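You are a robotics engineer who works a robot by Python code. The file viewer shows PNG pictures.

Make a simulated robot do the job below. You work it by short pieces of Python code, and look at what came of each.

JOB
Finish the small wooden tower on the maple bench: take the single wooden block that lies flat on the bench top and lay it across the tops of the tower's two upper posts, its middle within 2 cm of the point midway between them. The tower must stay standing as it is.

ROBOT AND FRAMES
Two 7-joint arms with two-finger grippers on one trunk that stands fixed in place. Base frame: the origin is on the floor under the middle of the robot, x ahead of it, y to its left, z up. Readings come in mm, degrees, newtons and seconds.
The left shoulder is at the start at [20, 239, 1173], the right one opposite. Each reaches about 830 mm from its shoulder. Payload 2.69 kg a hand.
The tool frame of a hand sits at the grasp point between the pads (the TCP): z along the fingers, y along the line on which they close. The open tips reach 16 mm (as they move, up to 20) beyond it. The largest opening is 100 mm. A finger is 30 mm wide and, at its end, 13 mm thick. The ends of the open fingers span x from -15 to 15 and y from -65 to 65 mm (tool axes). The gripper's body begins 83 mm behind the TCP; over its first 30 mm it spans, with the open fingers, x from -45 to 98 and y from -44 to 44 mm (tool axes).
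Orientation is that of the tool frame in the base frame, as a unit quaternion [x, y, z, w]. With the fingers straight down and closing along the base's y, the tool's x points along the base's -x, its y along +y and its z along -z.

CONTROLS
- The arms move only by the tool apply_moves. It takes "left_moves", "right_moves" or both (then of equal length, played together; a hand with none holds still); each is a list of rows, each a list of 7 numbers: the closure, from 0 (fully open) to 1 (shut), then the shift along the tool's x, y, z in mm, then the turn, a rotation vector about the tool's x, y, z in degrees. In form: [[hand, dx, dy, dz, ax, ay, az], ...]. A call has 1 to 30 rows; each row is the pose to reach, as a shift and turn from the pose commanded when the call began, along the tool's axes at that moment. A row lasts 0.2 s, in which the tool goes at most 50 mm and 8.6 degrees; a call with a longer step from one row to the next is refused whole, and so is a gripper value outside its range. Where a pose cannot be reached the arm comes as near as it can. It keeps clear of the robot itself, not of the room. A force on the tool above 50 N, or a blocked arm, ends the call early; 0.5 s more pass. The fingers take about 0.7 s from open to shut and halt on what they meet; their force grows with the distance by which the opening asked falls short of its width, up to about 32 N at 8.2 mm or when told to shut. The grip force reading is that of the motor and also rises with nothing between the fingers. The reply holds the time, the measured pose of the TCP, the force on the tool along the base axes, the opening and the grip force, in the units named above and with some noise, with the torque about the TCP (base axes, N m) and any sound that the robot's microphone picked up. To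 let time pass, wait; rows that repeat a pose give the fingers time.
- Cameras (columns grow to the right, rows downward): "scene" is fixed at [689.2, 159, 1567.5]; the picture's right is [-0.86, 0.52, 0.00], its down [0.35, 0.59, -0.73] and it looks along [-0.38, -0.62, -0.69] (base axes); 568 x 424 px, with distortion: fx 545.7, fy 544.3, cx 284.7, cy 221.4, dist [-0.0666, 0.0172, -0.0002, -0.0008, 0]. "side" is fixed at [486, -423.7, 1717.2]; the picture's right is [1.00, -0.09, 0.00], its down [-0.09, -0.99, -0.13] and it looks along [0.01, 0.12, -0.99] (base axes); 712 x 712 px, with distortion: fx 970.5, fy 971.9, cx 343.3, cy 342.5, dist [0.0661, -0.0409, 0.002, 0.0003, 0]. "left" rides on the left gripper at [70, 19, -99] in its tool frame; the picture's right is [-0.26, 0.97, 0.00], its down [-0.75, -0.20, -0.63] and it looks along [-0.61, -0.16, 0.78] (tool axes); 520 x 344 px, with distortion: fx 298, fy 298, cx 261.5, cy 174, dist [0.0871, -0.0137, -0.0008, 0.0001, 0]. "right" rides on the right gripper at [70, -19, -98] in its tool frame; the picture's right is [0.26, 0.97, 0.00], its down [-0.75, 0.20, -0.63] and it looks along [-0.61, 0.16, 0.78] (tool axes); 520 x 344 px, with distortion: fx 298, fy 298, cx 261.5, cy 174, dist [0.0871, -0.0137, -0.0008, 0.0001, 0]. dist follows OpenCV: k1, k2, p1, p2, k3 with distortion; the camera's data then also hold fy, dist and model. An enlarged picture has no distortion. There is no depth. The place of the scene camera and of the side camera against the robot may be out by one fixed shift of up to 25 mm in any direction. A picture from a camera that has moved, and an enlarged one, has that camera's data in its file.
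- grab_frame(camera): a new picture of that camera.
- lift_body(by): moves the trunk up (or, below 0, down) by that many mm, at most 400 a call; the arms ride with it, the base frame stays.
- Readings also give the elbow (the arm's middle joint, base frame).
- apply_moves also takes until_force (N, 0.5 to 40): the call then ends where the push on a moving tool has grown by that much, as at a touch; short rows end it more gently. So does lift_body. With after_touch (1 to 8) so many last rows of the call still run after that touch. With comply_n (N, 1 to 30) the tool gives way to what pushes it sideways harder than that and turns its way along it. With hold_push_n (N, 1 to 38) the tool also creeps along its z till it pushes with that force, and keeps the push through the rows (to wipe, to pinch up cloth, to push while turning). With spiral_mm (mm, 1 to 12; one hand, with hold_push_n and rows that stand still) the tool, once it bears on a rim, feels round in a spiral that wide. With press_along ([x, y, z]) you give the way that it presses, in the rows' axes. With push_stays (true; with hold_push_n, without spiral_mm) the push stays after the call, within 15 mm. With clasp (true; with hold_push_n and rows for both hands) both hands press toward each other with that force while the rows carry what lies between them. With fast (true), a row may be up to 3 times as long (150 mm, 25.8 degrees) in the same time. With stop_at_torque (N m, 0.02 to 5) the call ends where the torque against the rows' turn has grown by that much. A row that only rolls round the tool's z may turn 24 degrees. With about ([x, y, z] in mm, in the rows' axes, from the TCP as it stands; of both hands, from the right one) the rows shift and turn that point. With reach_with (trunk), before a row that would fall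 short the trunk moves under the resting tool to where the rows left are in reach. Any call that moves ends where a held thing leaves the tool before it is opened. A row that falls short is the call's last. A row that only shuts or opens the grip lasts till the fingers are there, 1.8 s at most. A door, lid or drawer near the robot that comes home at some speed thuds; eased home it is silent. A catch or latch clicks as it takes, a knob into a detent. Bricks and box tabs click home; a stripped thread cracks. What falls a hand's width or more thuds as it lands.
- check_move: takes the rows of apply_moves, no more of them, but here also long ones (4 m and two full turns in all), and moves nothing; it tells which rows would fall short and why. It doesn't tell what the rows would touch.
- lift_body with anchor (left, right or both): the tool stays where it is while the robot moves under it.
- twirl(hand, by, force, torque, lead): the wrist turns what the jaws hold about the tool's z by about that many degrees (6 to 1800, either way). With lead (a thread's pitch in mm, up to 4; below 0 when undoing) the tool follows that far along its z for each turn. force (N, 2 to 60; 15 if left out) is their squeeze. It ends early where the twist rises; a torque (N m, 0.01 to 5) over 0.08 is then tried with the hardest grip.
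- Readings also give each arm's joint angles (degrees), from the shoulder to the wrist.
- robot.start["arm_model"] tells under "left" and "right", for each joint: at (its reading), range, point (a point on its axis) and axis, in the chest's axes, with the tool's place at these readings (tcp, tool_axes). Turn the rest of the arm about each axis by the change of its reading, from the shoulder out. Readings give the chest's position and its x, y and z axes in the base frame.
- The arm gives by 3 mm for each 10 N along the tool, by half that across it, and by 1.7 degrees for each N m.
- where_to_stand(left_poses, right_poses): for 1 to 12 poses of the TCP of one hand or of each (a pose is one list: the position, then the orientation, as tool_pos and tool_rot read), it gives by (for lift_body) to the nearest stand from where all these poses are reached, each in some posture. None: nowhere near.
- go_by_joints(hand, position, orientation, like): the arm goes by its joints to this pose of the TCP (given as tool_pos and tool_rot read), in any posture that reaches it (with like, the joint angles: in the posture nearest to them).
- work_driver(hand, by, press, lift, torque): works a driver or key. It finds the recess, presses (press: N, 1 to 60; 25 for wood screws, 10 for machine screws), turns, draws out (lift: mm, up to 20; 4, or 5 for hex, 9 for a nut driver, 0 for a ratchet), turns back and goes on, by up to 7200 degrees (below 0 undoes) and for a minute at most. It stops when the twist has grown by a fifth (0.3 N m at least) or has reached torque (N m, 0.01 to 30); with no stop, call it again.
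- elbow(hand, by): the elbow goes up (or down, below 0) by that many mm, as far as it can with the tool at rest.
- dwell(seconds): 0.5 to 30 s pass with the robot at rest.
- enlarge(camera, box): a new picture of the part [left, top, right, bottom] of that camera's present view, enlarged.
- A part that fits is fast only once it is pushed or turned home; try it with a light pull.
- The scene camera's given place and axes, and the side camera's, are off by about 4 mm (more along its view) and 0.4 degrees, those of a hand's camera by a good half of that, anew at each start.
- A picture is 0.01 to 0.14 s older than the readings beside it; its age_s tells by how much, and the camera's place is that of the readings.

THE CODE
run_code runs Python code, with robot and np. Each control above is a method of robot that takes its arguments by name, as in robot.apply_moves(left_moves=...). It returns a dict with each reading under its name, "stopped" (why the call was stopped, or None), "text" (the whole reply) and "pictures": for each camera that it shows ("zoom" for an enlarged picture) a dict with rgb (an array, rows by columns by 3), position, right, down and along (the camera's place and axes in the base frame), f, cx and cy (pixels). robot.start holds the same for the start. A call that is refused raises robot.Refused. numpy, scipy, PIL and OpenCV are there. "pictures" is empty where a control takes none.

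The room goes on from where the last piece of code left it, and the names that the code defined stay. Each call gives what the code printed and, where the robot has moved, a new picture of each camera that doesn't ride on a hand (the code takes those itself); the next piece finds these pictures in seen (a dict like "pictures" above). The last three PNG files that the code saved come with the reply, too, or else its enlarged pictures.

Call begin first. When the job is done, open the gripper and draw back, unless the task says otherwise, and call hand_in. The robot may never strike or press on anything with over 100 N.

Request:
begin()

```text
The code runs in /workdir/runs/start0.
t: 0.0
left_tool_pos: [430.0, -29.5, 1207.0]
left_tool_rot: [0.0, 1.0, 0.001, 0.0]
left_wrist_force: [-0.3, -0.3, 0.8]
left_wrist_torque: [-0.02, 0.02, 0.01]
left_opening: 100.0
left_finger_force: 0.1
left_joint angles: [152.4, -8.5, 42.3, 74.2, -13.4, -79.2, 43.9]
left_elbow: [183.6, 172.5, 1441.8]
right_tool_pos: [325.0, -341.3, 1108.7]
right_tool_rot: [0.001, 1.0, 0.002, -0.01]
right_wrist_force: [0.3, 0.8, 0.1]
right_wrist_torque: [0.03, -0.01, -0.04]
right_opening: 100.1
right_finger_force: 0.0
right_joint angles: [171.9, -5.4, -24.5, 125.4, 10.8, -50.1, -30.8]
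right_elbow: [91.8, -222.0, 1486.7]
trunk travel left (down, up): [-400.0, 290.0]
chest position: [20.4, 0.7, 1172.4]
chest axes: [[0.9999, -0.0002, -0.0172], [0.0002, 1.0, 0.0], [0.0172, 0.0, 0.9999]]
at 0 s; pictures: scene, side
```

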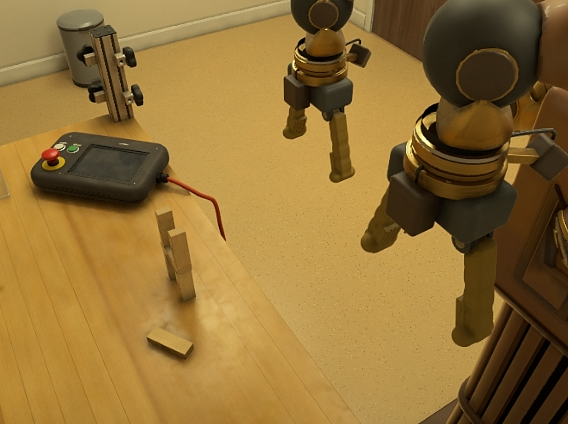

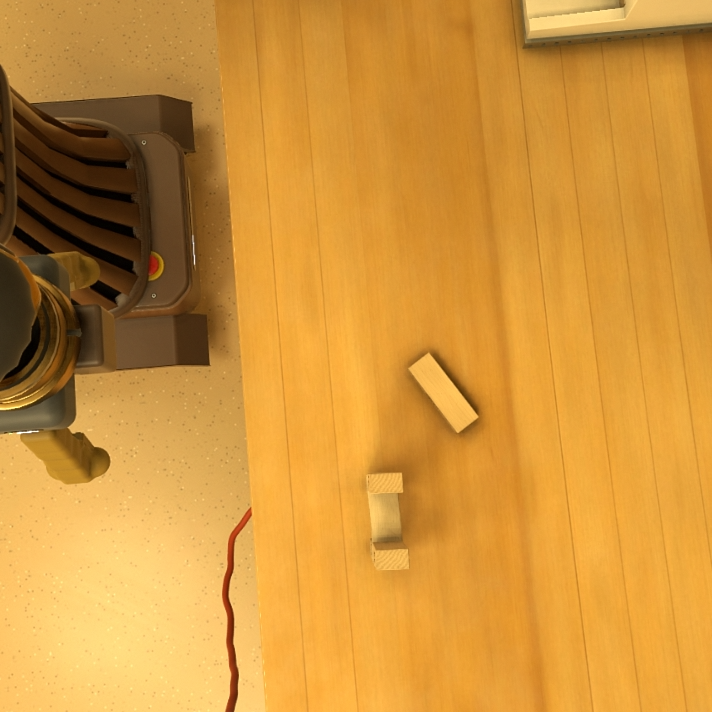

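```python
import numpy as np
from PIL import Image
print(robot.start.keys())
for k,v in robot.start['pictures'].items():
    print(k,{a:b for a,b in v.items() if a!='rgb'})
z1=robot.enlarge(camera='scene',box=[120,190,240,370])['pictures']['zoom']
z2=robot.enlarge(camera='side',box=[340,335,520,590])['pictures']['zoom']
for z in (z1,z2): print({a:b for a,b in z.items() if a!='rgb'}, z['rgb'].shape)
Image.fromarray(z1['rgb']).save('z1.png');Image.fromarray(z2['rgb']).save('z2.png')
r=robot.grab_frame(camera='right')['pictures']['right']
print({a:b for a,b in r.items() if a!='rgb'})
Image.fromarray(r['rgb']).save('r.png')
print(robot.start['arm_model'])
```

```text
dict_keys(['stopped', 'text', 't', 'left_tool_pos', 'left_tool_rot', 'left_wrist_force', 'left_wrist_torque', 'left_opening', 'left_finger_force', 'left_joint angles', 'left_elbow', 'right_tool_pos', 'right_tool_rot', 'right_wrist_force', 'right_wrist_torque', 'right_opening', 'right_finger_force', 'right_joint angles', 'right_elbow', 'trunk travel left (down, up)', 'chest position', 'chest axes', 'pictures', 'arm_model'])
scene {'position': array([ 689.2,  159. , 1567.5]), 'right': array([-0.8563,  0.5164,  0.    ]), 'down': array([ 0.3546,  0.588 , -0.7269]), 'along': array([-0.3754, -0.6225, -0.6867]), 'f': 545.7, 'cx': 284.7, 'cy': 221.4, 'fy': 544.3, 'dist': array([-0.0666,  0.0172, -0.0002, -0.0008,  0.    ]), 'model': 'radial', 'age_s': 0.026}
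right {'position': array([ 256.4, -359.4, 1208.3]), 'right': array([-0.2564,  0.9666,  0.0078]), 'down': array([0.7633, 0.1975, 0.6152]), 'along': array([ 0.5931,  0.1637, -0.7884]), 'f': 298.0, 'cx': 261.5, 'cy': 174.0, 'fy': 298.0, 'dist': array([ 0.0871, -0.0137, -0.0008,  0.0001,  0.    ]), 'model': 'radial', 'age_s': 0.05}
left {'position': array([ 360.1,  -11.3, 1305.6]), 'right': array([0.2575, 0.9662, 0.0012]), 'down': array([ 0.7509, -0.201 ,  0.6291]), 'along': array([ 0.6082, -0.1611, -0.7773]), 'f': 298.0, 'cx': 261.5, 'cy': 174.0, 'fy': 298.0, 'dist': array([ 0.0871, -0.0137, -0.0008,  0.0001,  0.    ]), 'model': 'radial', 'age_s': 0.049}
side {'position': array([ 486. , -423.7, 1717.2]), 'right': array([ 0.9961, -0.0882,  0.    ]), 'down': array([-0.0875, -0.9882, -0.1254]), 'along': array([ 0.0111,  0.1249, -0.9921]), 'f': 970.5, 'cx': 343.3, 'cy': 342.5, 'fy': 971.9, 'dist': array([ 0.0661, -0.0409,  0.002 ,  0.0003,  0.    ]), 'model': 'radial', 'age_s': 0.052}
{'position': array([ 689.2,  159. , 1567.5]), 'right': array([-0.8563,  0.5164,  0.    ]), 'down': array([ 0.3546,  0.588 , -0.7269]), 'along': array([-0.3754, -0.6225, -0.6867]), 'f': 1261.5, 'cx': 527.9, 'cy': 73.1, 'age_s': 0.026} (421, 568, 3)
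{'position': array([ 486. , -423.7, 1717.2]), 'right': array([ 0.9961, -0.0882,  0.    ]), 'down': array([-0.0875, -0.9882, -0.1254]), 'along': array([ 0.0111,  0.1249, -0.9921]), 'f': 2727.5, 'cx': 112.8, 'cy': 21.1, 'age_s': 0.052} (712, 712, 3)
{'position': array([ 256.4, -359.4, 1208.3]), 'right': array([-0.2564,  0.9666,  0.0078]), 'down': array([0.7633, 0.1975, 0.6152]), 'along': array([ 0.5931,  0.1637, -0.7884]), 'f': 298.0, 'cx': 261.5, 'cy': 174.0, 'fy': 298.0, 'dist': array([ 0.0871, -0.0137, -0.0008,  0.0001,  0.    ]), 'model': 'radial', 'age_s': 0.05}
{'left': {'at': [152.37, -8.46, 42.29, 74.21, -13.43, -79.23, 43.87], 'range': [[-66.0, 170.0], [-23.0, 147.0], [-147.0, 147.0], [2.0, 144.0], [-164.0, 164.0], [-115.0, 115.0], [-172.0, 172.0]], 'point': [[-0.2, 169.8, 0.4], [-0.2, 238.9, 0.4], [42.7, 224.6, 85.9], [161.0, 171.8, 273.0], [236.7, 108.1, 286.0], [381.2, -29.6, 252.9], [383.1, -29.5, 197.9]], 'axis': [[0.0, -1.0, 0.0], [-0.8938, 0.0, 0.4484], [-0.4435, 0.147, -0.8841], [0.6503, 0.7317, -0.2045], [-0.7142, 0.6805, 0.1637], [-0.6926, -0.7208, -0.0252], [-0.0344, -0.0019, 0.9994]], 'slides': [False, False, False, False, False, False, False], 'tcp': [388.3, -29.2, 48.0], 'tool_axes': [[-0.9994, 0.0001, -0.0344], [0.0, 1.0, 0.0019], [0.0344, 0.0019, -0.9994]]}, 'right': {'at': [171.91, -5.43, -24.53, 125.41, 10.84, -50.09, -30.79], 'range': [[-66.0, 170.0], [-23.0, 147.0], [-147.0, 147.0], [2.0, 144.0], [-164.0, 164.0], [-115.0, 115.0], [-172.0, 172.0]], 'point': [[-0.2, -169.7, 0.4], [-0.2, -238.8, 0.4], [11.7, -229.6, 96.0], [66.4, -220.5, 316.8], [148.5, -262.6, 279.1], [283.8, -341.9, 151.1], [284.6, -341.8, 96.1]], 'axis': [[0.0, -1.0, 0.0], [0.9923, 0.0, -0.1237], [0.1232, 0.0946, 0.9879], [0.4014, 0.9056, -0.1368], [0.6683, -0.3917, -0.6324], [-0.512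, -0.8589, -0.009], [0.0147, 0.0017, -0.9999]], 'slides': [False, False, False, False, False, False, False], 'tcp': [286.8, -341.5, -53.9], 'tool_axes': [[-0.9999, 0.0003, -0.0147], [0.0003, 1.0, 0.0017], [0.0147, 0.0017, -0.9999]]}}
at 0 s; pictures: z1.png, z2.png, r.png
```

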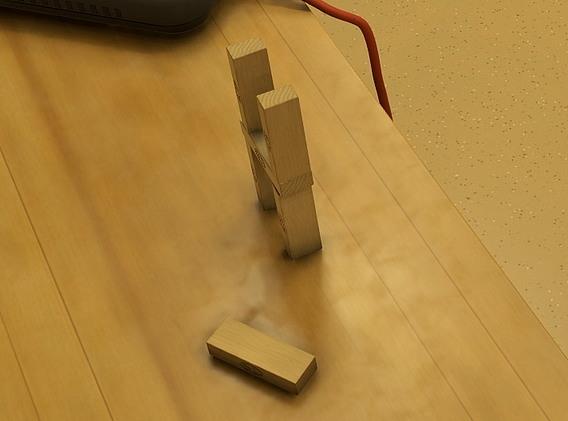

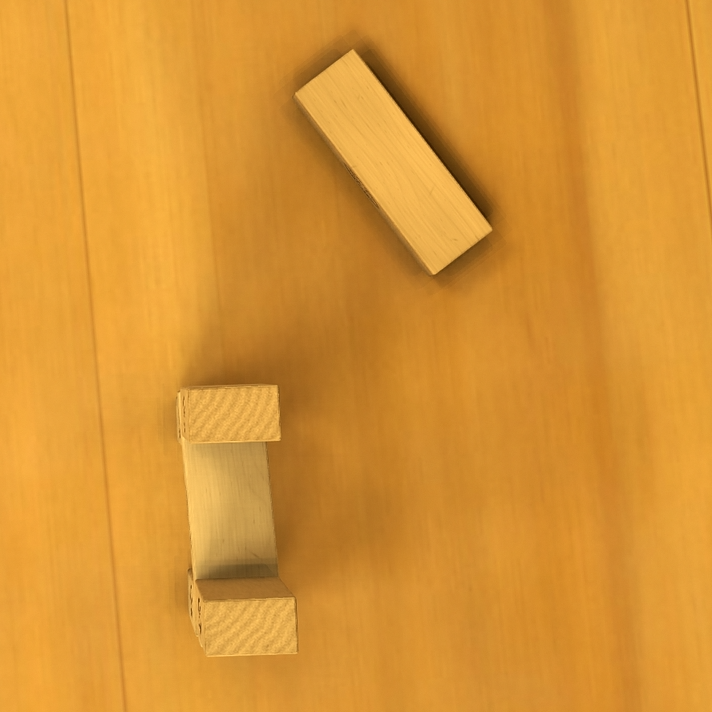

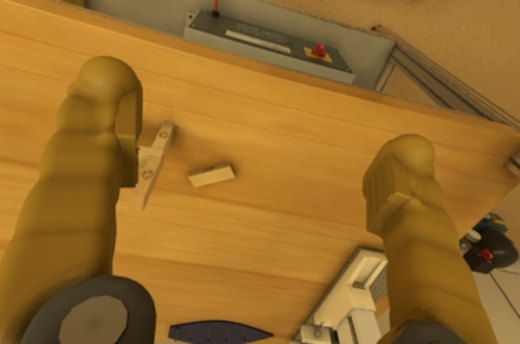

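```python
import cv2
from scipy.spatial.transform import Rotation as Rot
def ray(c,uv):
    K=np.array([[c['f'],0,c['cx']],[0,c.get('fy',c['f']),c['cy']],[0,0,1.]])
    d=np.array(c.get('dist',np.zeros(5)),float)
    p=cv2.undistortPoints(np.array([[uv]],float),K,d)[0,0]
    v=p[0]*np.array(c['right'])+p[1]*np.array(c['down'])+np.array(c['along'])
    return np.array(c['position'],float),v/np.linalg.norm(v)
def proj(c,P):
    P=np.atleast_2d(P)-np.array(c['position'])
    Q=np.stack([P@c['right'],P@c['down'],P@c['along']],1)
    K=np.array([[c['f'],0,c['cx']],[0,c.get('fy',c['f']),c['cy']],[0,0,1.]])
    d=np.array(c.get('dist',np.zeros(5)),float)
    return cv2.projectPoints(Q,np.zeros(3),np.zeros(3),K,d)[0][:,0]
def tri(obs):
    A=np.zeros((3,3));b=np.zeros(3);R=[ray(c,uv) for c,uv in obs]
    for o,v in R:
        M=np.eye(3)-np.outer(v,v);A+=M;b+=M@o
    P=np.linalg.solve(A,b)
    return P,[round(float(np.linalg.norm(np.cross(P-o,v))),1) for o,v in R]
def onz(c,uv,z):
    o,v=ray(c,uv);return o+v*(z-o[2])/v[2]
np.set_printoptions(precision=1,suppress=True)
# block top corners
S={'a':(353,49),'b':(493,230),'c':(433,274),'d':(294,95)}
C={'a':(295,383),'b':(206,342),'c':(232,319),'d':(316,357)}
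for k in S: print(k,*tri([(z2,S[k]),(z1,C[k])]))
S={'n1':(188,386),'n2':(278,385),'n3':(280,440),'n4':(189,442),'f1':(205,599),'f2':(296,597),'f3':(298,653),'f4':(207,656)}
C={'n1':(298,97),'n2':(265,109),'n3':(257,96),'n4':(291,85),'f1':(267,48),'f2':(234,58),'f3':(227,47),'f4':(260,38)}
for k in S: print(k,*tri([(z2,S[k]),(z1,C[k])]))
z3=robot.enlarge(camera='scene',box=[135,200,215,310])['pictures']['zoom']
z4=robot.enlarge(camera='right',box=[100,100,260,220])['pictures']['zoom']
Image.fromarray(z3['rgb']).save('z1.png');Image.fromarray(z4['rgb']).save('z2.png')
```

```text
a [ 575.9 -328.9  830. ] [2.5, 2.5]
b [ 615.5 -391.7  829.2] [2.6, 2.6]
c [ 593.7 -403.7  825.8] [1.2, 1.2]
d [ 555.1 -342.   828. ] [2.3, 2.3]
n1 [ 508.3 -431.7  980. ] [2.8, 2.8]
n2 [ 531.8 -433.4  979.3] [2.2, 2.2]
n3 [ 531.2 -448.   978.8] [2.5, 2.5]
n4 [ 507.2 -446.5  978.3] [2.7, 2.7]
f1 [ 507.4 -487.8  979.9] [2.5, 2.5]
f2 [ 531.2 -489.2  980.6] [2.2, 2.2]
f3 [ 530.6 -504.   979. ] [2.4, 2.4]
f4 [ 506.7 -502.9  977.3] [2.6, 2.6]
at 0 s; pictures: z1.png, z2.png
```

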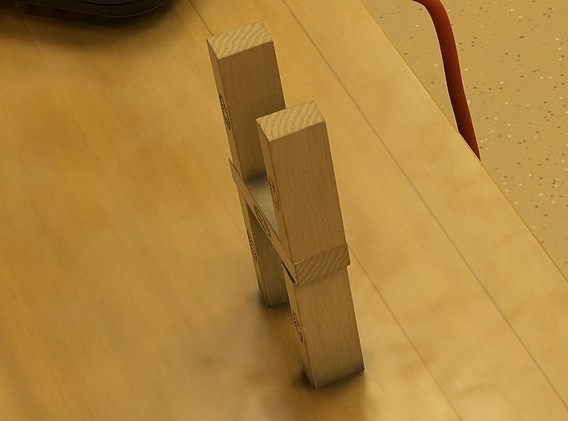

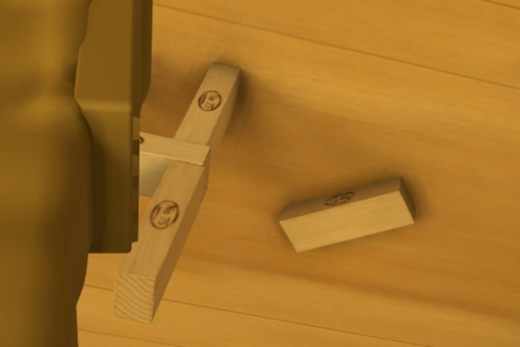

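```python
def Rdown(yaw):
    # yaw: turn about base z from the home (tool y along +y)
    return Rot.from_euler('z',yaw,degrees=True)*Rot.from_quat([0,1,0,0])
ST={'last':robot.start,'g':0.0}
def pose(r=None):
    r=r or ST['last'];return np.array(r['right_tool_pos'],float),Rot.from_quat(r['right_tool_rot'])
def rows_to(P,R,g=None,step=25,astep=6,hold=0,ease=True,frm=None):
    p0,R0=frm or pose()
    g=ST['g'] if g is None else g
    d=R0.inv().apply(np.array(P,float)-p0);rv=(R0.inv()*R).as_rotvec(degrees=True)
    n=int(max(1,np.ceil(np.linalg.norm(d)/step),np.ceil(np.linalg.norm(rv)/astep)))
    if ease and n>2:
        n=min(int(np.ceil(n*1.5)),30-hold);t=np.arange(1,n+1)/n;s=t*t*(3-2*t)
    else: s=np.arange(1,n+1)/n
    rows=[[g,*(d*k),*(rv*k)] for k in s]
    rows+= [rows[-1]]*hold
    return [[float(x) for x in r] for r in rows]
def show(r):
    p,R=pose(r)
    print('t',r['t'],'stop',r['stopped'],'pos',p,'rotvec vs down',(R*Rdown(0).inv()).as_rotvec(degrees=True),'F',r['right_wrist_force'],'T',r['right_wrist_torque'],'open',r['right_opening'],'gf',r['right_finger_force'])
def go(P,R,g=None,step=25,astep=6,hold=0,ease=True,**kw):
    rows=rows_to(P,R,g,step,astep,hold,ease)
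    r=robot.apply_moves(right_moves=rows,**kw);ST['last']=r;ST['g']=rows[-1][0];show(r);return r
def pl(P,R): return [float(x) for x in list(P)+list(R.as_quat())]
print(robot.where_to_stand(right_poses=[pl([585,-366,830],Rdown(-58)),pl([585,-366,1080],Rdown(-58)),pl([519,-468,1080],Rdown(-91)),pl([519,-468,990],Rdown(-91))])['text'])
for P,y in (([585,-366,1100],-58),([585,-366,830],-58),([519,-468,1000],-91)):
    print(robot.check_move(right_moves=rows_to(P,Rdown(y)))['text'])
z=robot.enlarge(camera='scene',box=[260,60,380,200])['pictures']['zoom']
```

```text
by: None
every row is in reach
every row is in reach
every row is in reach
at 0 s; pictures: scene, side, 011_zoom.png
```

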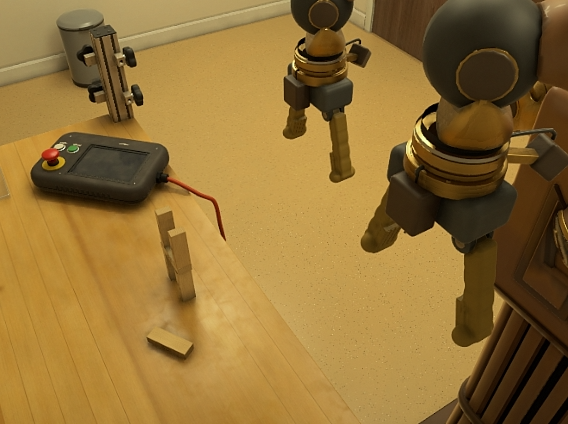

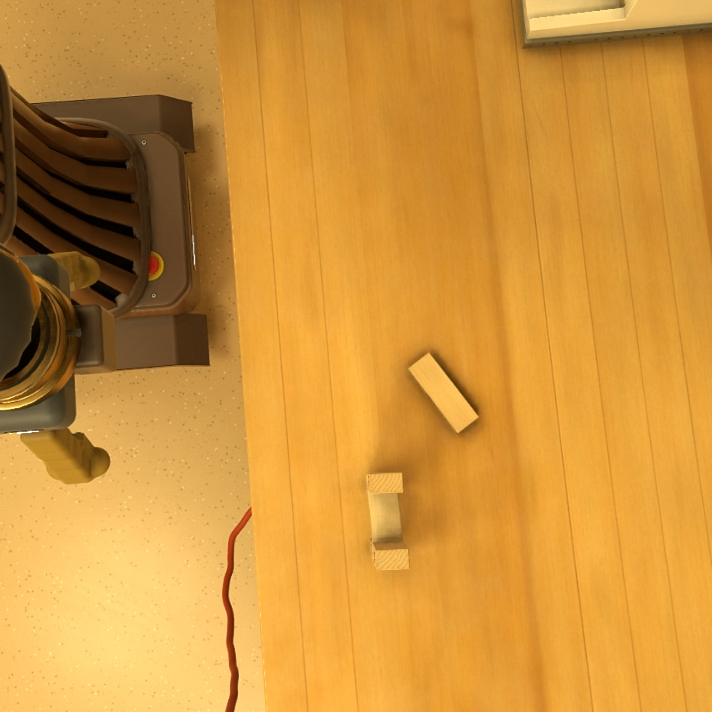

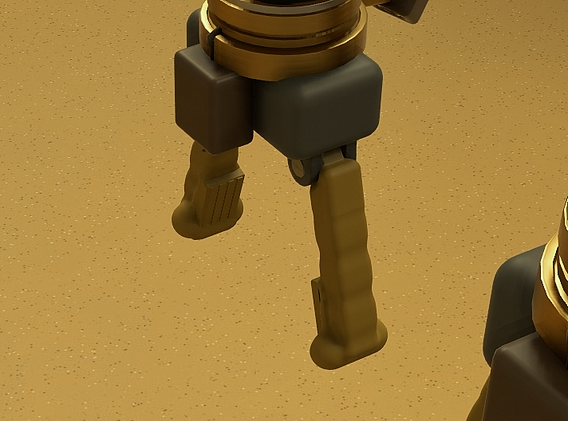

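```python
for P,y in (([585,-366,830],-58),([585,-366,1080],-58),([519,-468,1080],-91),([519,-468,990],-91)):
    print(P,robot.where_to_stand(right_poses=[pl(P,Rdown(y))])['text'])
p,R=pose()
r=go([400,-341,1100],Rdown(0),g=0.75,hold=4)
print(r['text'])
z=robot.enlarge(camera='scene',box=[200,60,330,230])['pictures']['zoom']
Image.fromarray(z['rgb']).save('z1.png')
h=robot.grab_frame(camera='right')['pictures']['right']
Image.fromarray(h['rgb']).resize((1040,688),Image.LANCZOS).save('r.png')
```

```text
[585, -366, 830] by: -100.0
[585, -366, 1080] by: 100.0
[519, -468, 1080] by: 100.0
[519, -468, 990] by: 0.0
t 3.0 stop None pos [ 399.4 -340.3 1100.3] rotvec vs down [-0.1  0.   0. ] F [1.4, 0.0, 0.3] T [0.01, -0.01, 0.02] open 25.1 gf 0.0
t: 3.0
left_tool_pos: [429.9, -28.1, 1205.0]
left_tool_rot: [0.0, 1.0, 0.002, -0.001]
left_wrist_force: [0.0, -0.2, 0.5]
left_mean force: [0.03, 0.14, 0.13]
left_wrist_torque: [-0.01, -0.01, 0.0]
left_opening: 100.0
left_finger_force: 0.1
left_joint angles: [152.4, -8.4, 42.3, 74.5, -13.4, -79.1, 43.9]
left_elbow: [183.6, 172.5, 1441.8]
right_tool_pos: [399.4, -340.3, 1100.3]
right_tool_rot: [0.0, 1.0, -0.001, 0.0]
right_wrist_force: [1.4, 0.0, 0.3]
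right_mean force: [-0.17, 0.13, 0.08]
right_wrist_torque: [0.01, -0.01, 0.02]
right_opening: 25.1
right_finger_force: 0.0
right_joint angles: [161.6, -3.5, -21.4, 112.3, 12.6, -51.3, -27.2]
right_elbow: [148.1, -226.7, 1473.1]
right joints allow a turn about the tool's z of: [80.0, -200.0]
trunk travel left (down, up): [-400.0, 290.0]
chest position: [20.4, 0.8, 1172.4]
chest axes: [[0.9999, -0.0001, -0.0172], [0.0001, 1.0, 0.0], [0.0172, 0.0, 0.9999]]
at 3 s; pictures: scene, side, z1.png, r.png
```

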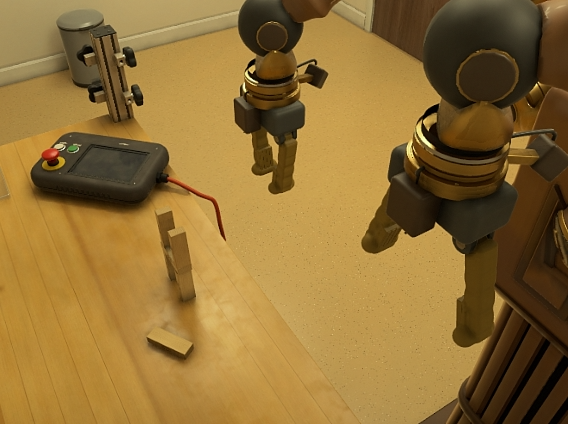

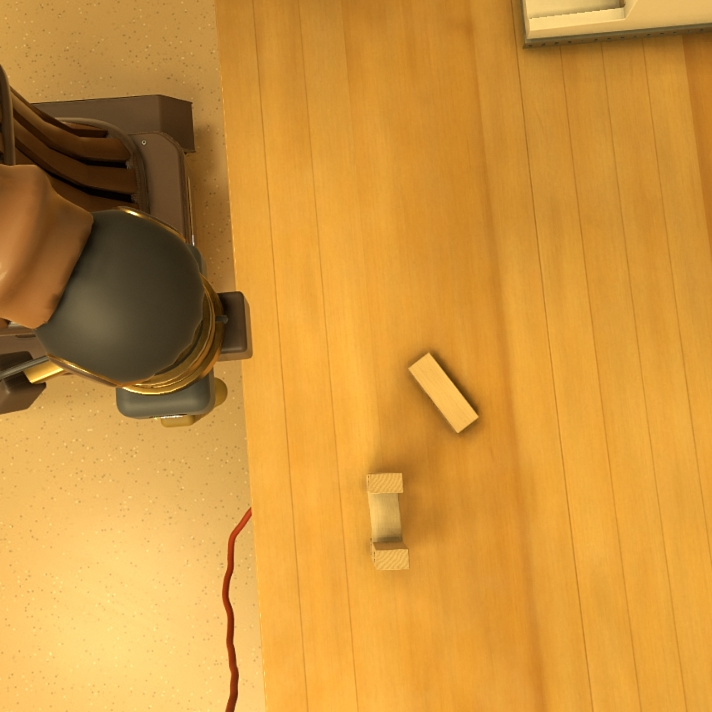

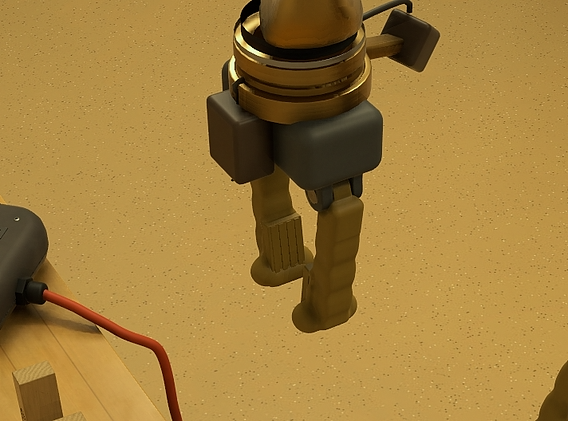

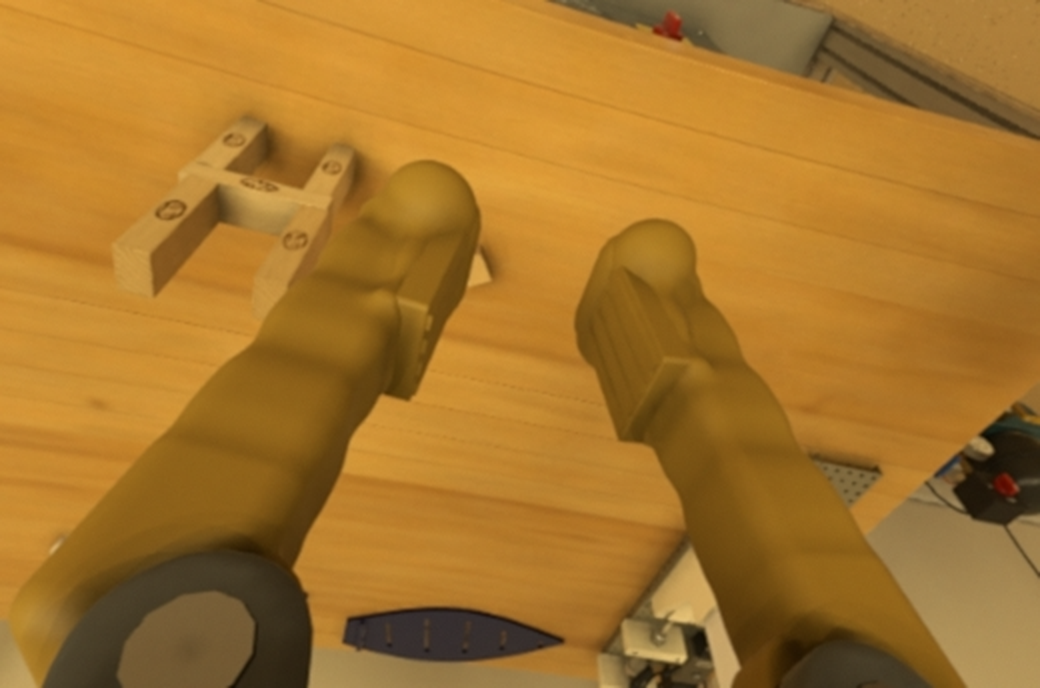

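```python
V={}
def snap(name,box=None):
    h=robot.grab_frame(camera='right')['pictures']['right'];V[name]=h
    Image.fromarray(h['rgb']).resize((1040,688),Image.LANCZOS).save(name+'.png');return h
def zoomat(name,P,half=45,cam='right',c=None):
    c=c or robot.grab_frame(camera=cam)['pictures'][cam]
    u,v=proj(c,P)[0];H,W=c['rgb'].shape[:2];hw=half*W/H
    u=np.clip(u,hw,W-hw);v=np.clip(v,half,H-half)
    z=robot.enlarge(camera=cam,box=[int(u-hw),int(v-half),int(u+hw),int(v+half)])['pictures']['zoom'];V[name]=z
    Image.fromarray(z['rgb']).resize((z['rgb'].shape[1]*2,z['rgb'].shape[0]*2),Image.LANCZOS).save(name+'.png');return z
r=go([430,-445,1070],Rdown(0),g=0,hold=3)
snap('A')
zoomat('At',[519,-468,965],half=55)
zoomat('Ab',[585,-366,828],half=30)
```

```text
t 5.2 stop None pos [ 428.1 -445.9 1068.3] rotvec vs down [-0.1  0.2  0. ] F [-0.3, -0.5, 0.7] T [0.02, 0.01, 0.0] open 99.5 gf 0.2
at 5 s; pictures: scene, side, A.png, At.png, Ab.png
```

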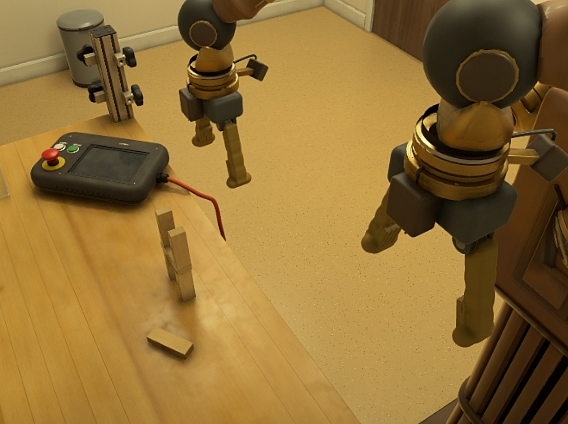

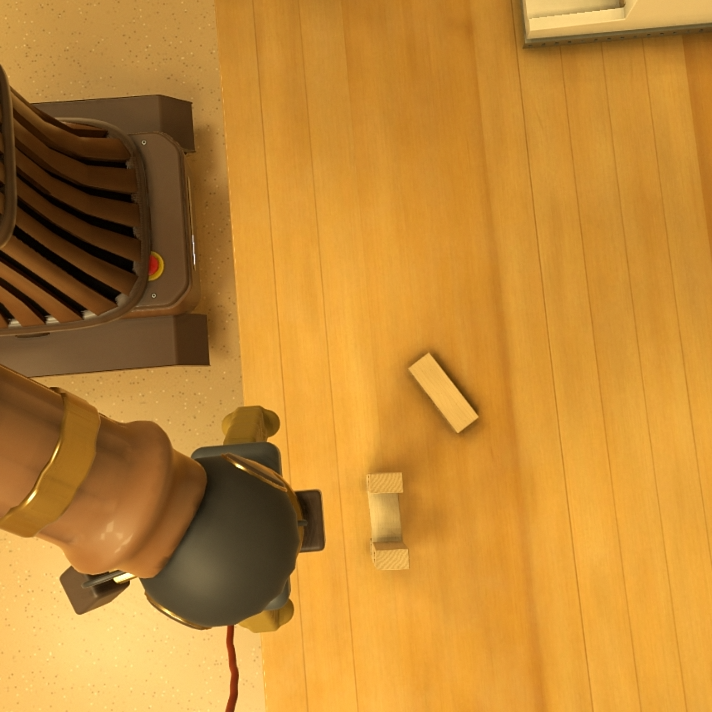

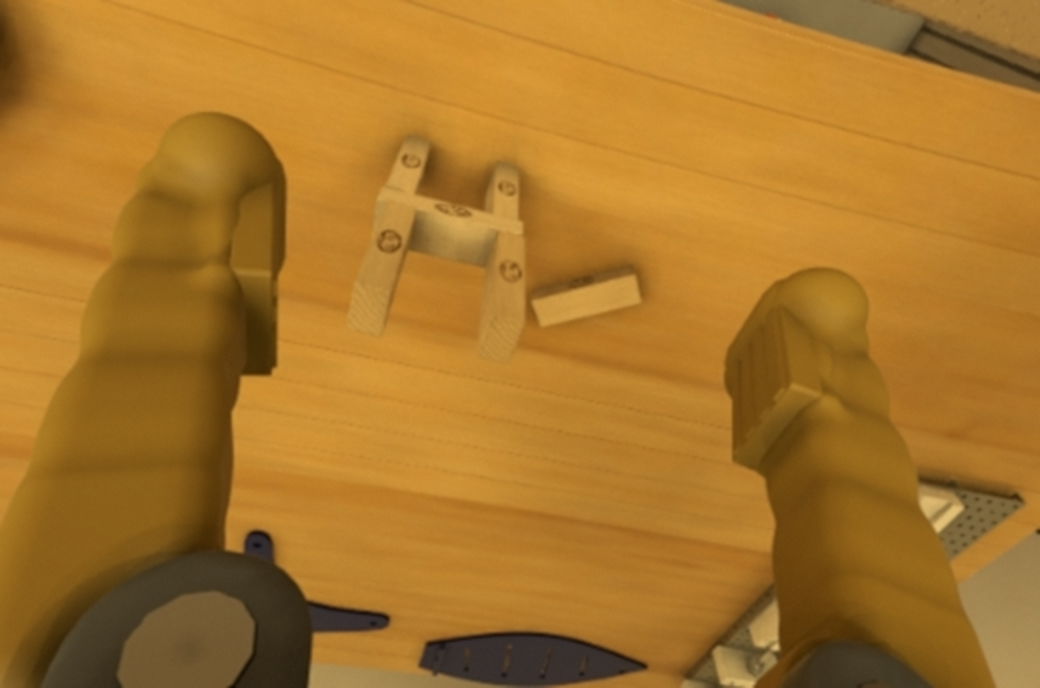

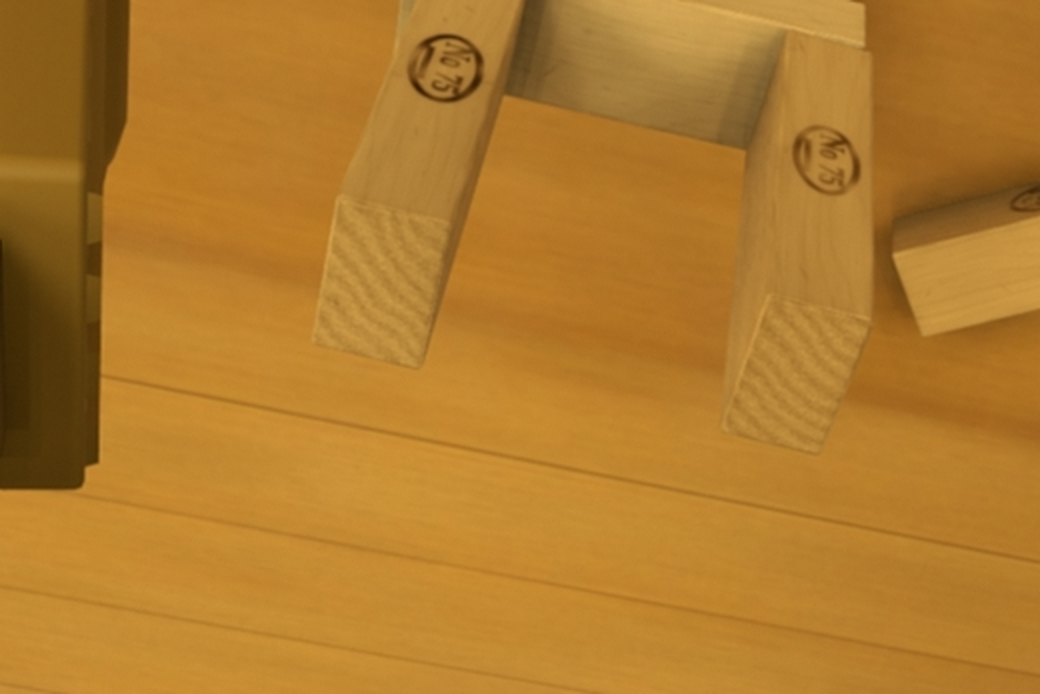

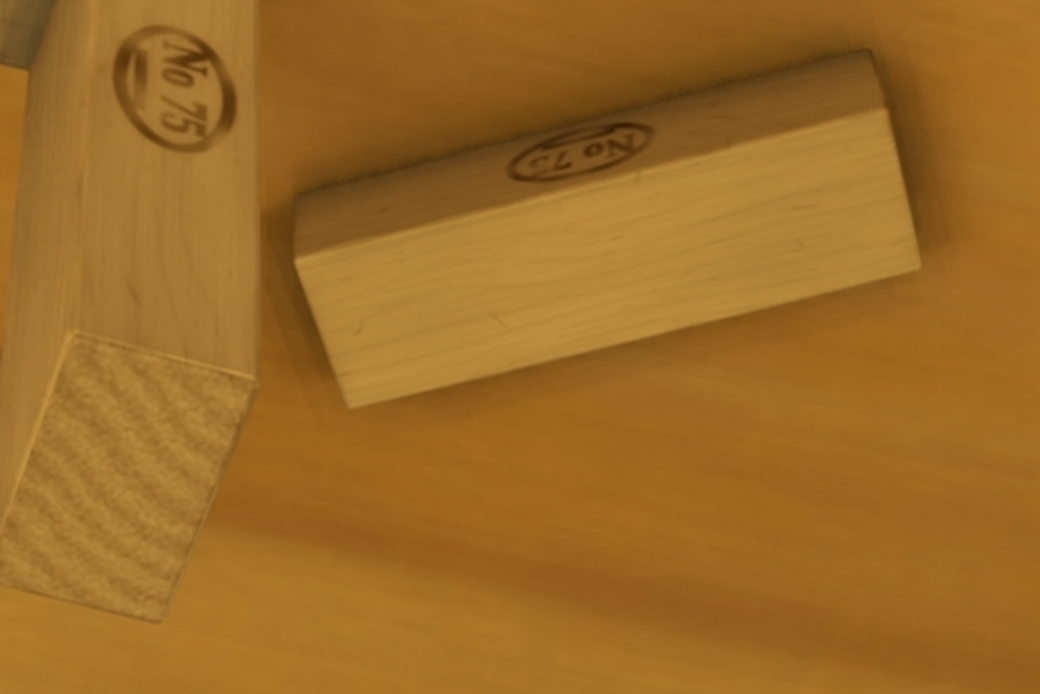

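```python
def h2(uv): return ((uv[0]+0.5)/2-0.5,(uv[1]+0.5)/2-0.5)
OB={}
def add(view,d,two=True):
    for k,uv in d.items(): OB.setdefault(k,[]).append((view,h2(uv) if two else uv))
add('At',dict(n1=(870,320),n2=(820,453),n3=(722,430),n4=(769,295),f1=(449,221),f2=(421,368),f3=(313,343),f4=(338,195)))
add('Ab',dict(d=(888,107),a=(920,268),b=(350,408),c=(295,261),d0=(871,49),c0=(296,197)))
V['z1']=z1;V['z2']=z2
for k,o in OB.items():
    if k in S: print(k,*tri([(V[o[0][0]],o[0][1]),(z2,S[k]),(z1,C[k])]))
print(robot.check_move(right_moves=rows_to([530,-400,1060],Rdown(-90)))['text'])
r=go([530,-400,1060],Rdown(-90),g=0,hold=3)
snap('B')
zoomat('Bt',[519,-468,965],half=55)
```

```text
n1 [ 504.6 -430.2  973.7] [9.6, 1.4, 8.4]
n2 [ 528.5 -431.4  973.1] [9.8, 2.1, 7.9]
n3 [ 528.1 -445.7  972.8] [10.0, 2.0, 8.2]
n4 [ 503.9 -444.3  973.1] [9.6, 1.7, 8.1]
f1 [ 504.1 -486.2  972.7] [10.2, 1.8, 8.6]
f2 [ 528.3 -487.4  973.1] [10.6, 2.2, 8.6]
f3 [ 528.  -501.9  972. ] [10.3, 2.2, 8.5]
f4 [ 504.  -500.6  971.2] [10.0, 2.1, 8.2]
every row is in reach
t 10.7 stop None pos [ 530.2 -398.9 1062.3] rotvec vs down [  0.1   0.1 -89.9] F [1.4, 0.4, 0.7] T [-0.04, 0.01, 0.01] open 99.5 gf 0.1
at 11 s; pictures: scene, side, B.png, Bt.png
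```

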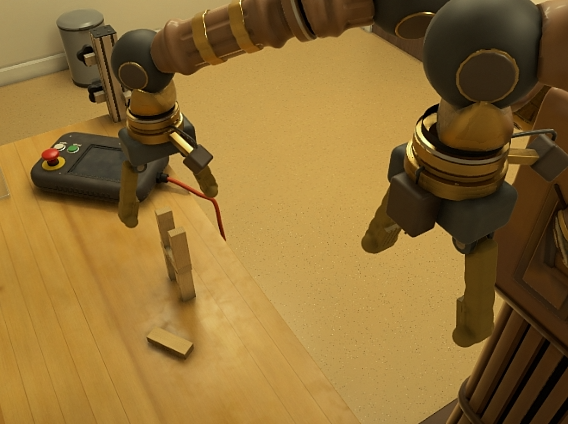

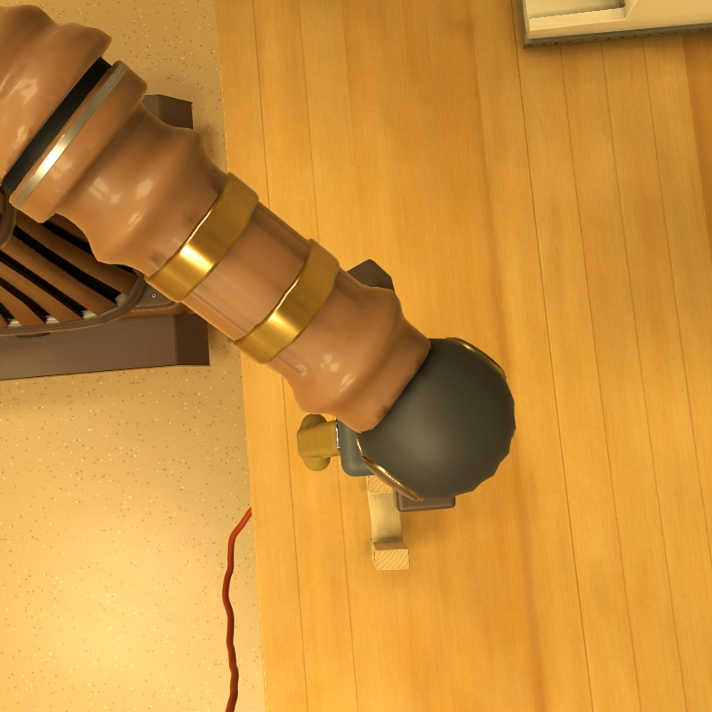

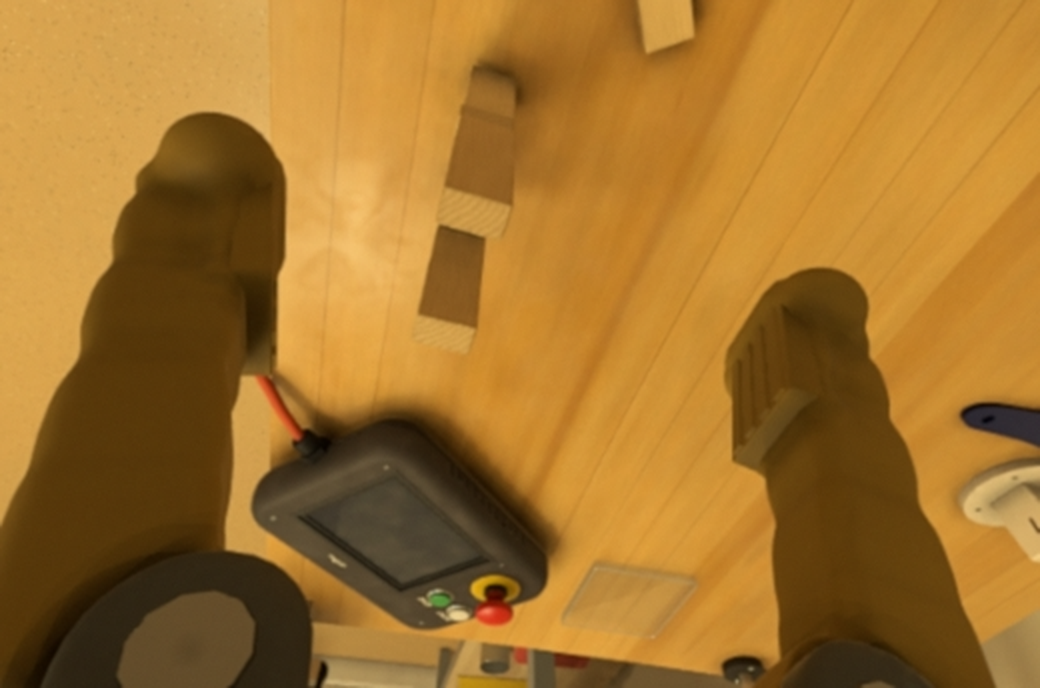

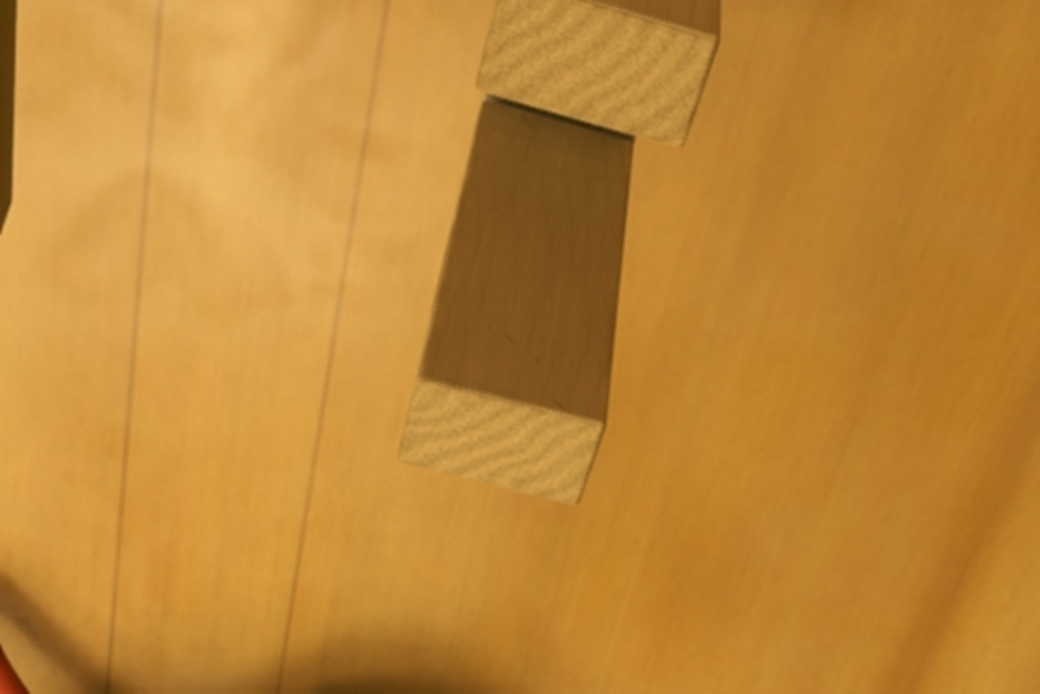

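```python
add('Bt',dict(n2=(717,37),n3=(683,146),n4=(477,88),f1=(421,376),f2=(605,422),f3=(579,504),f4=(399,460)))
def trik(k): return tri([(V[v],uv) for v,uv in OB[k]])
for k in OB:
    if len(OB[k])>1: print(k,*trik(k))
r=go([545,-290,1030],Rdown(-58),g=0,hold=3)
snap('C')
zoomat('Cb',[575,-366,815],half=40)
zoomat('Ct',[510,-466,955],half=50)
```

```text
n2 [ 532.7 -423.2  957.3] [0.7, 0.7]
n3 [ 532.2 -438.   957.3] [0.8, 0.8]
n4 [ 506.9 -436.9  957.4] [0.7, 0.7]
f1 [ 506.9 -480.8  956.6] [0.8, 0.8]
f2 [ 532.1 -481.4  957.4] [0.7, 0.7]
f3 [ 531.6 -496.5  957.3] [0.7, 0.7]
f4 [ 506.2 -495.3  957.1] [0.7, 0.7]
t 13.2 stop None pos [ 545.2 -290.8 1028.7] rotvec vs down [  0.2   0.  -57.9] F [0.6, 0.1, 0.5] T [0.02, 0.02, 0.01] open 99.5 gf 0.0
at 13 s; pictures: scene, side, C.png, Cb.png, Ct.png
```

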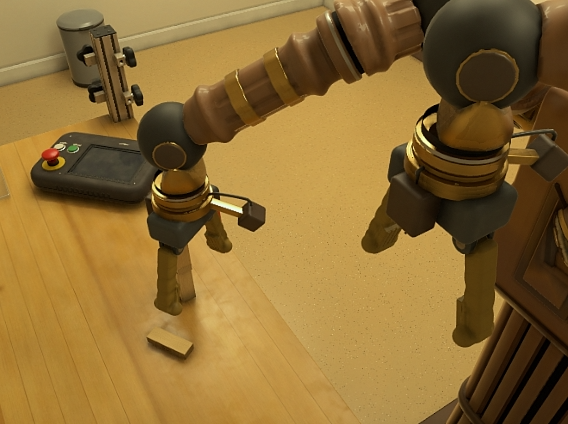

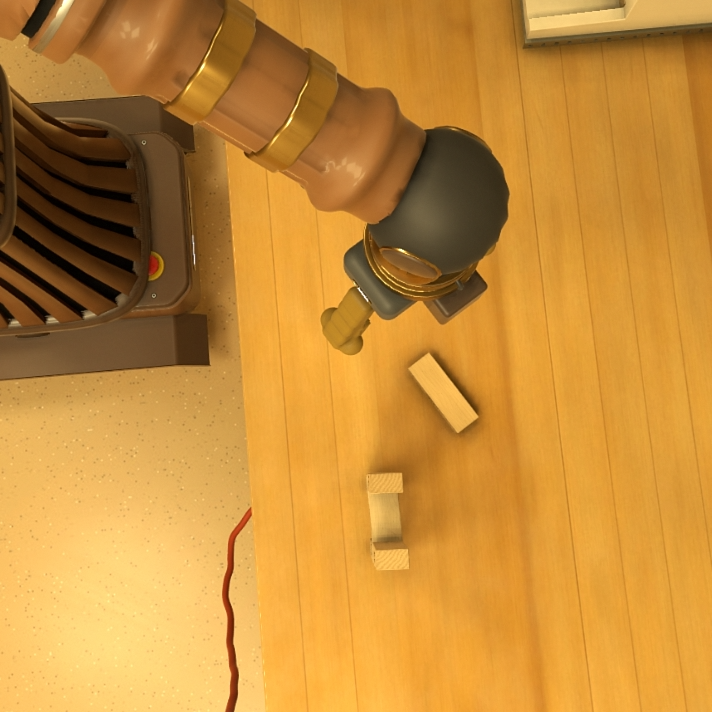

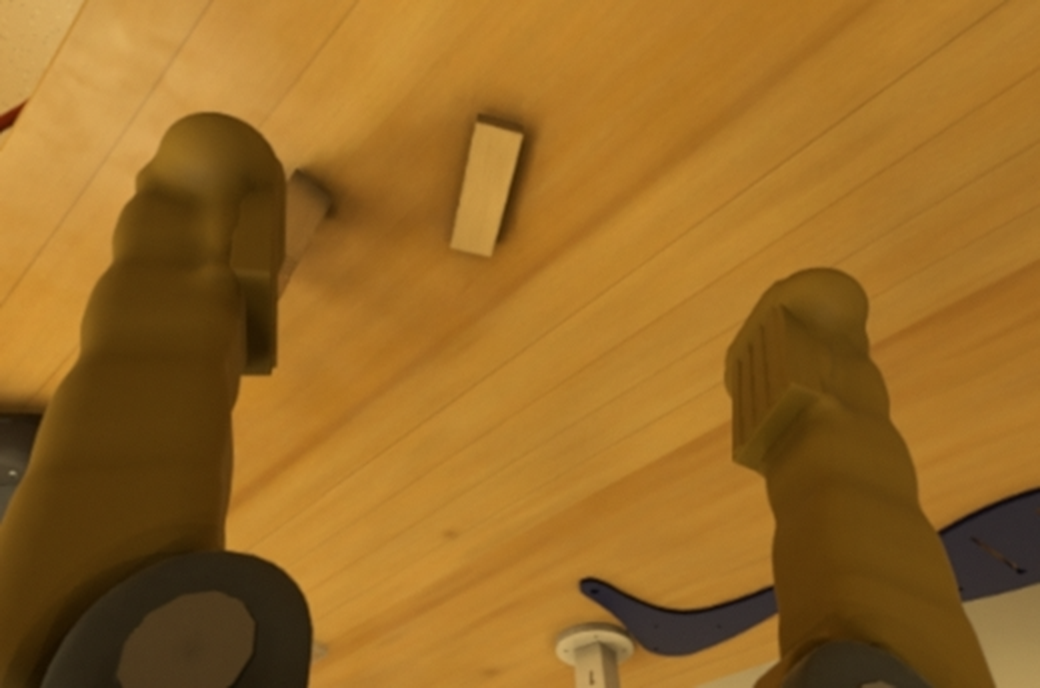

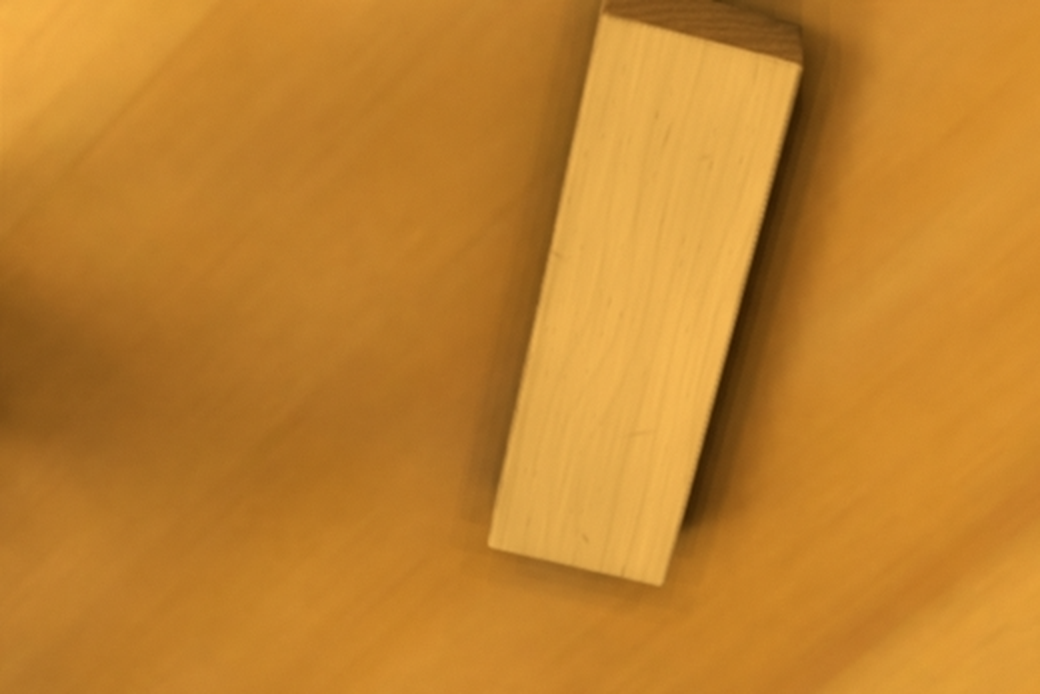

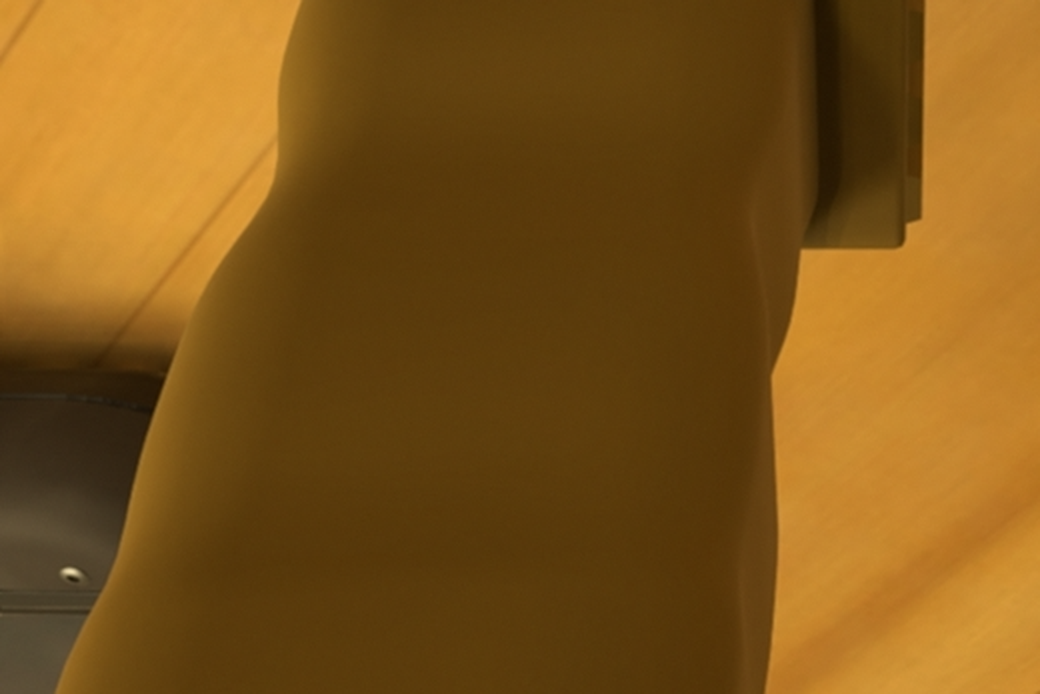

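```python
add('Cb',dict(d=(602,13),a=(802,65),b=(662,586),c=(488,545)))
for k in 'abcd': print(k,*trik(k))
print(robot.check_move(right_moves=rows_to([555,-480,1030],Rdown(-165)))['text'])
print(robot.check_move(right_moves=rows_to([490,-490,1030],Rdown(60)))['text'])
```

```text
a [ 574.8 -316.2  806.8] [0.4, 0.4]
b [ 614.5 -380.5  808.1] [0.7, 0.7]
c [ 593.5 -393.6  808.4] [0.4, 0.4]
d [ 553.2 -329.4  807.7] [0.5, 0.5]
every row is in reach
every row is in reach
at 13 s; pictures: scene, side
```

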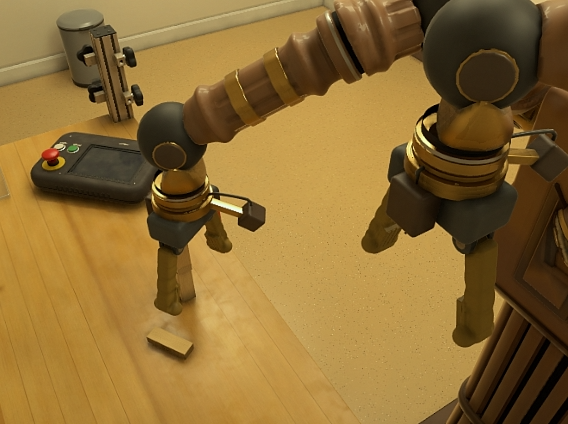

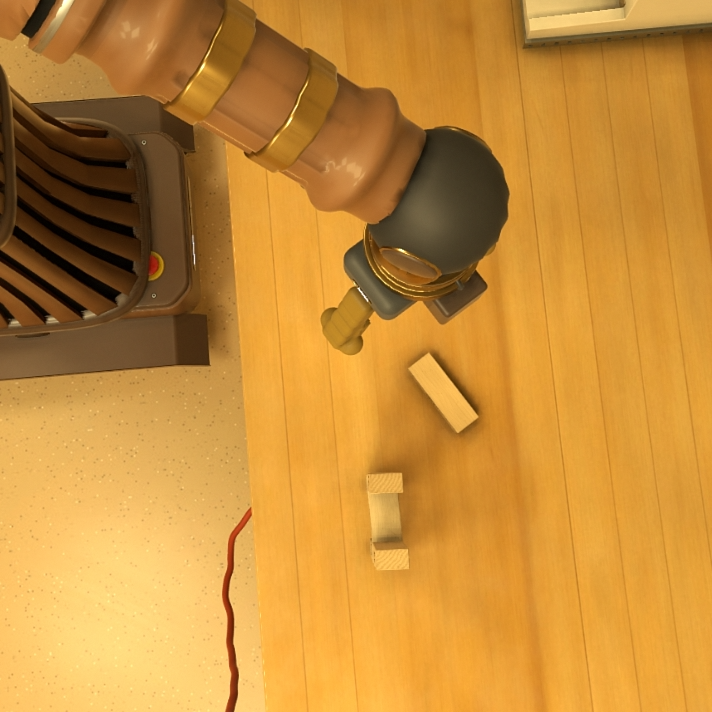

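```python
r=go([560,-440,1030],Rdown(-165),g=0,hold=3)
snap('D')
zoomat('Dt',[519,-459,957],half=62)
zoomat('Db',[584,-355,805],half=45)
```

```text
t 19.3 stop None pos [ 560.  -438.5 1031.2] rotvec vs down [  -0.2   -0.2 -165.2] F [-1.2, 0.1, -1.0] T [-0.01, 0.0, 0.02] open 99.5 gf 0.0
at 19 s; pictures: scene, side, D.png, Dt.png, Db.png
```

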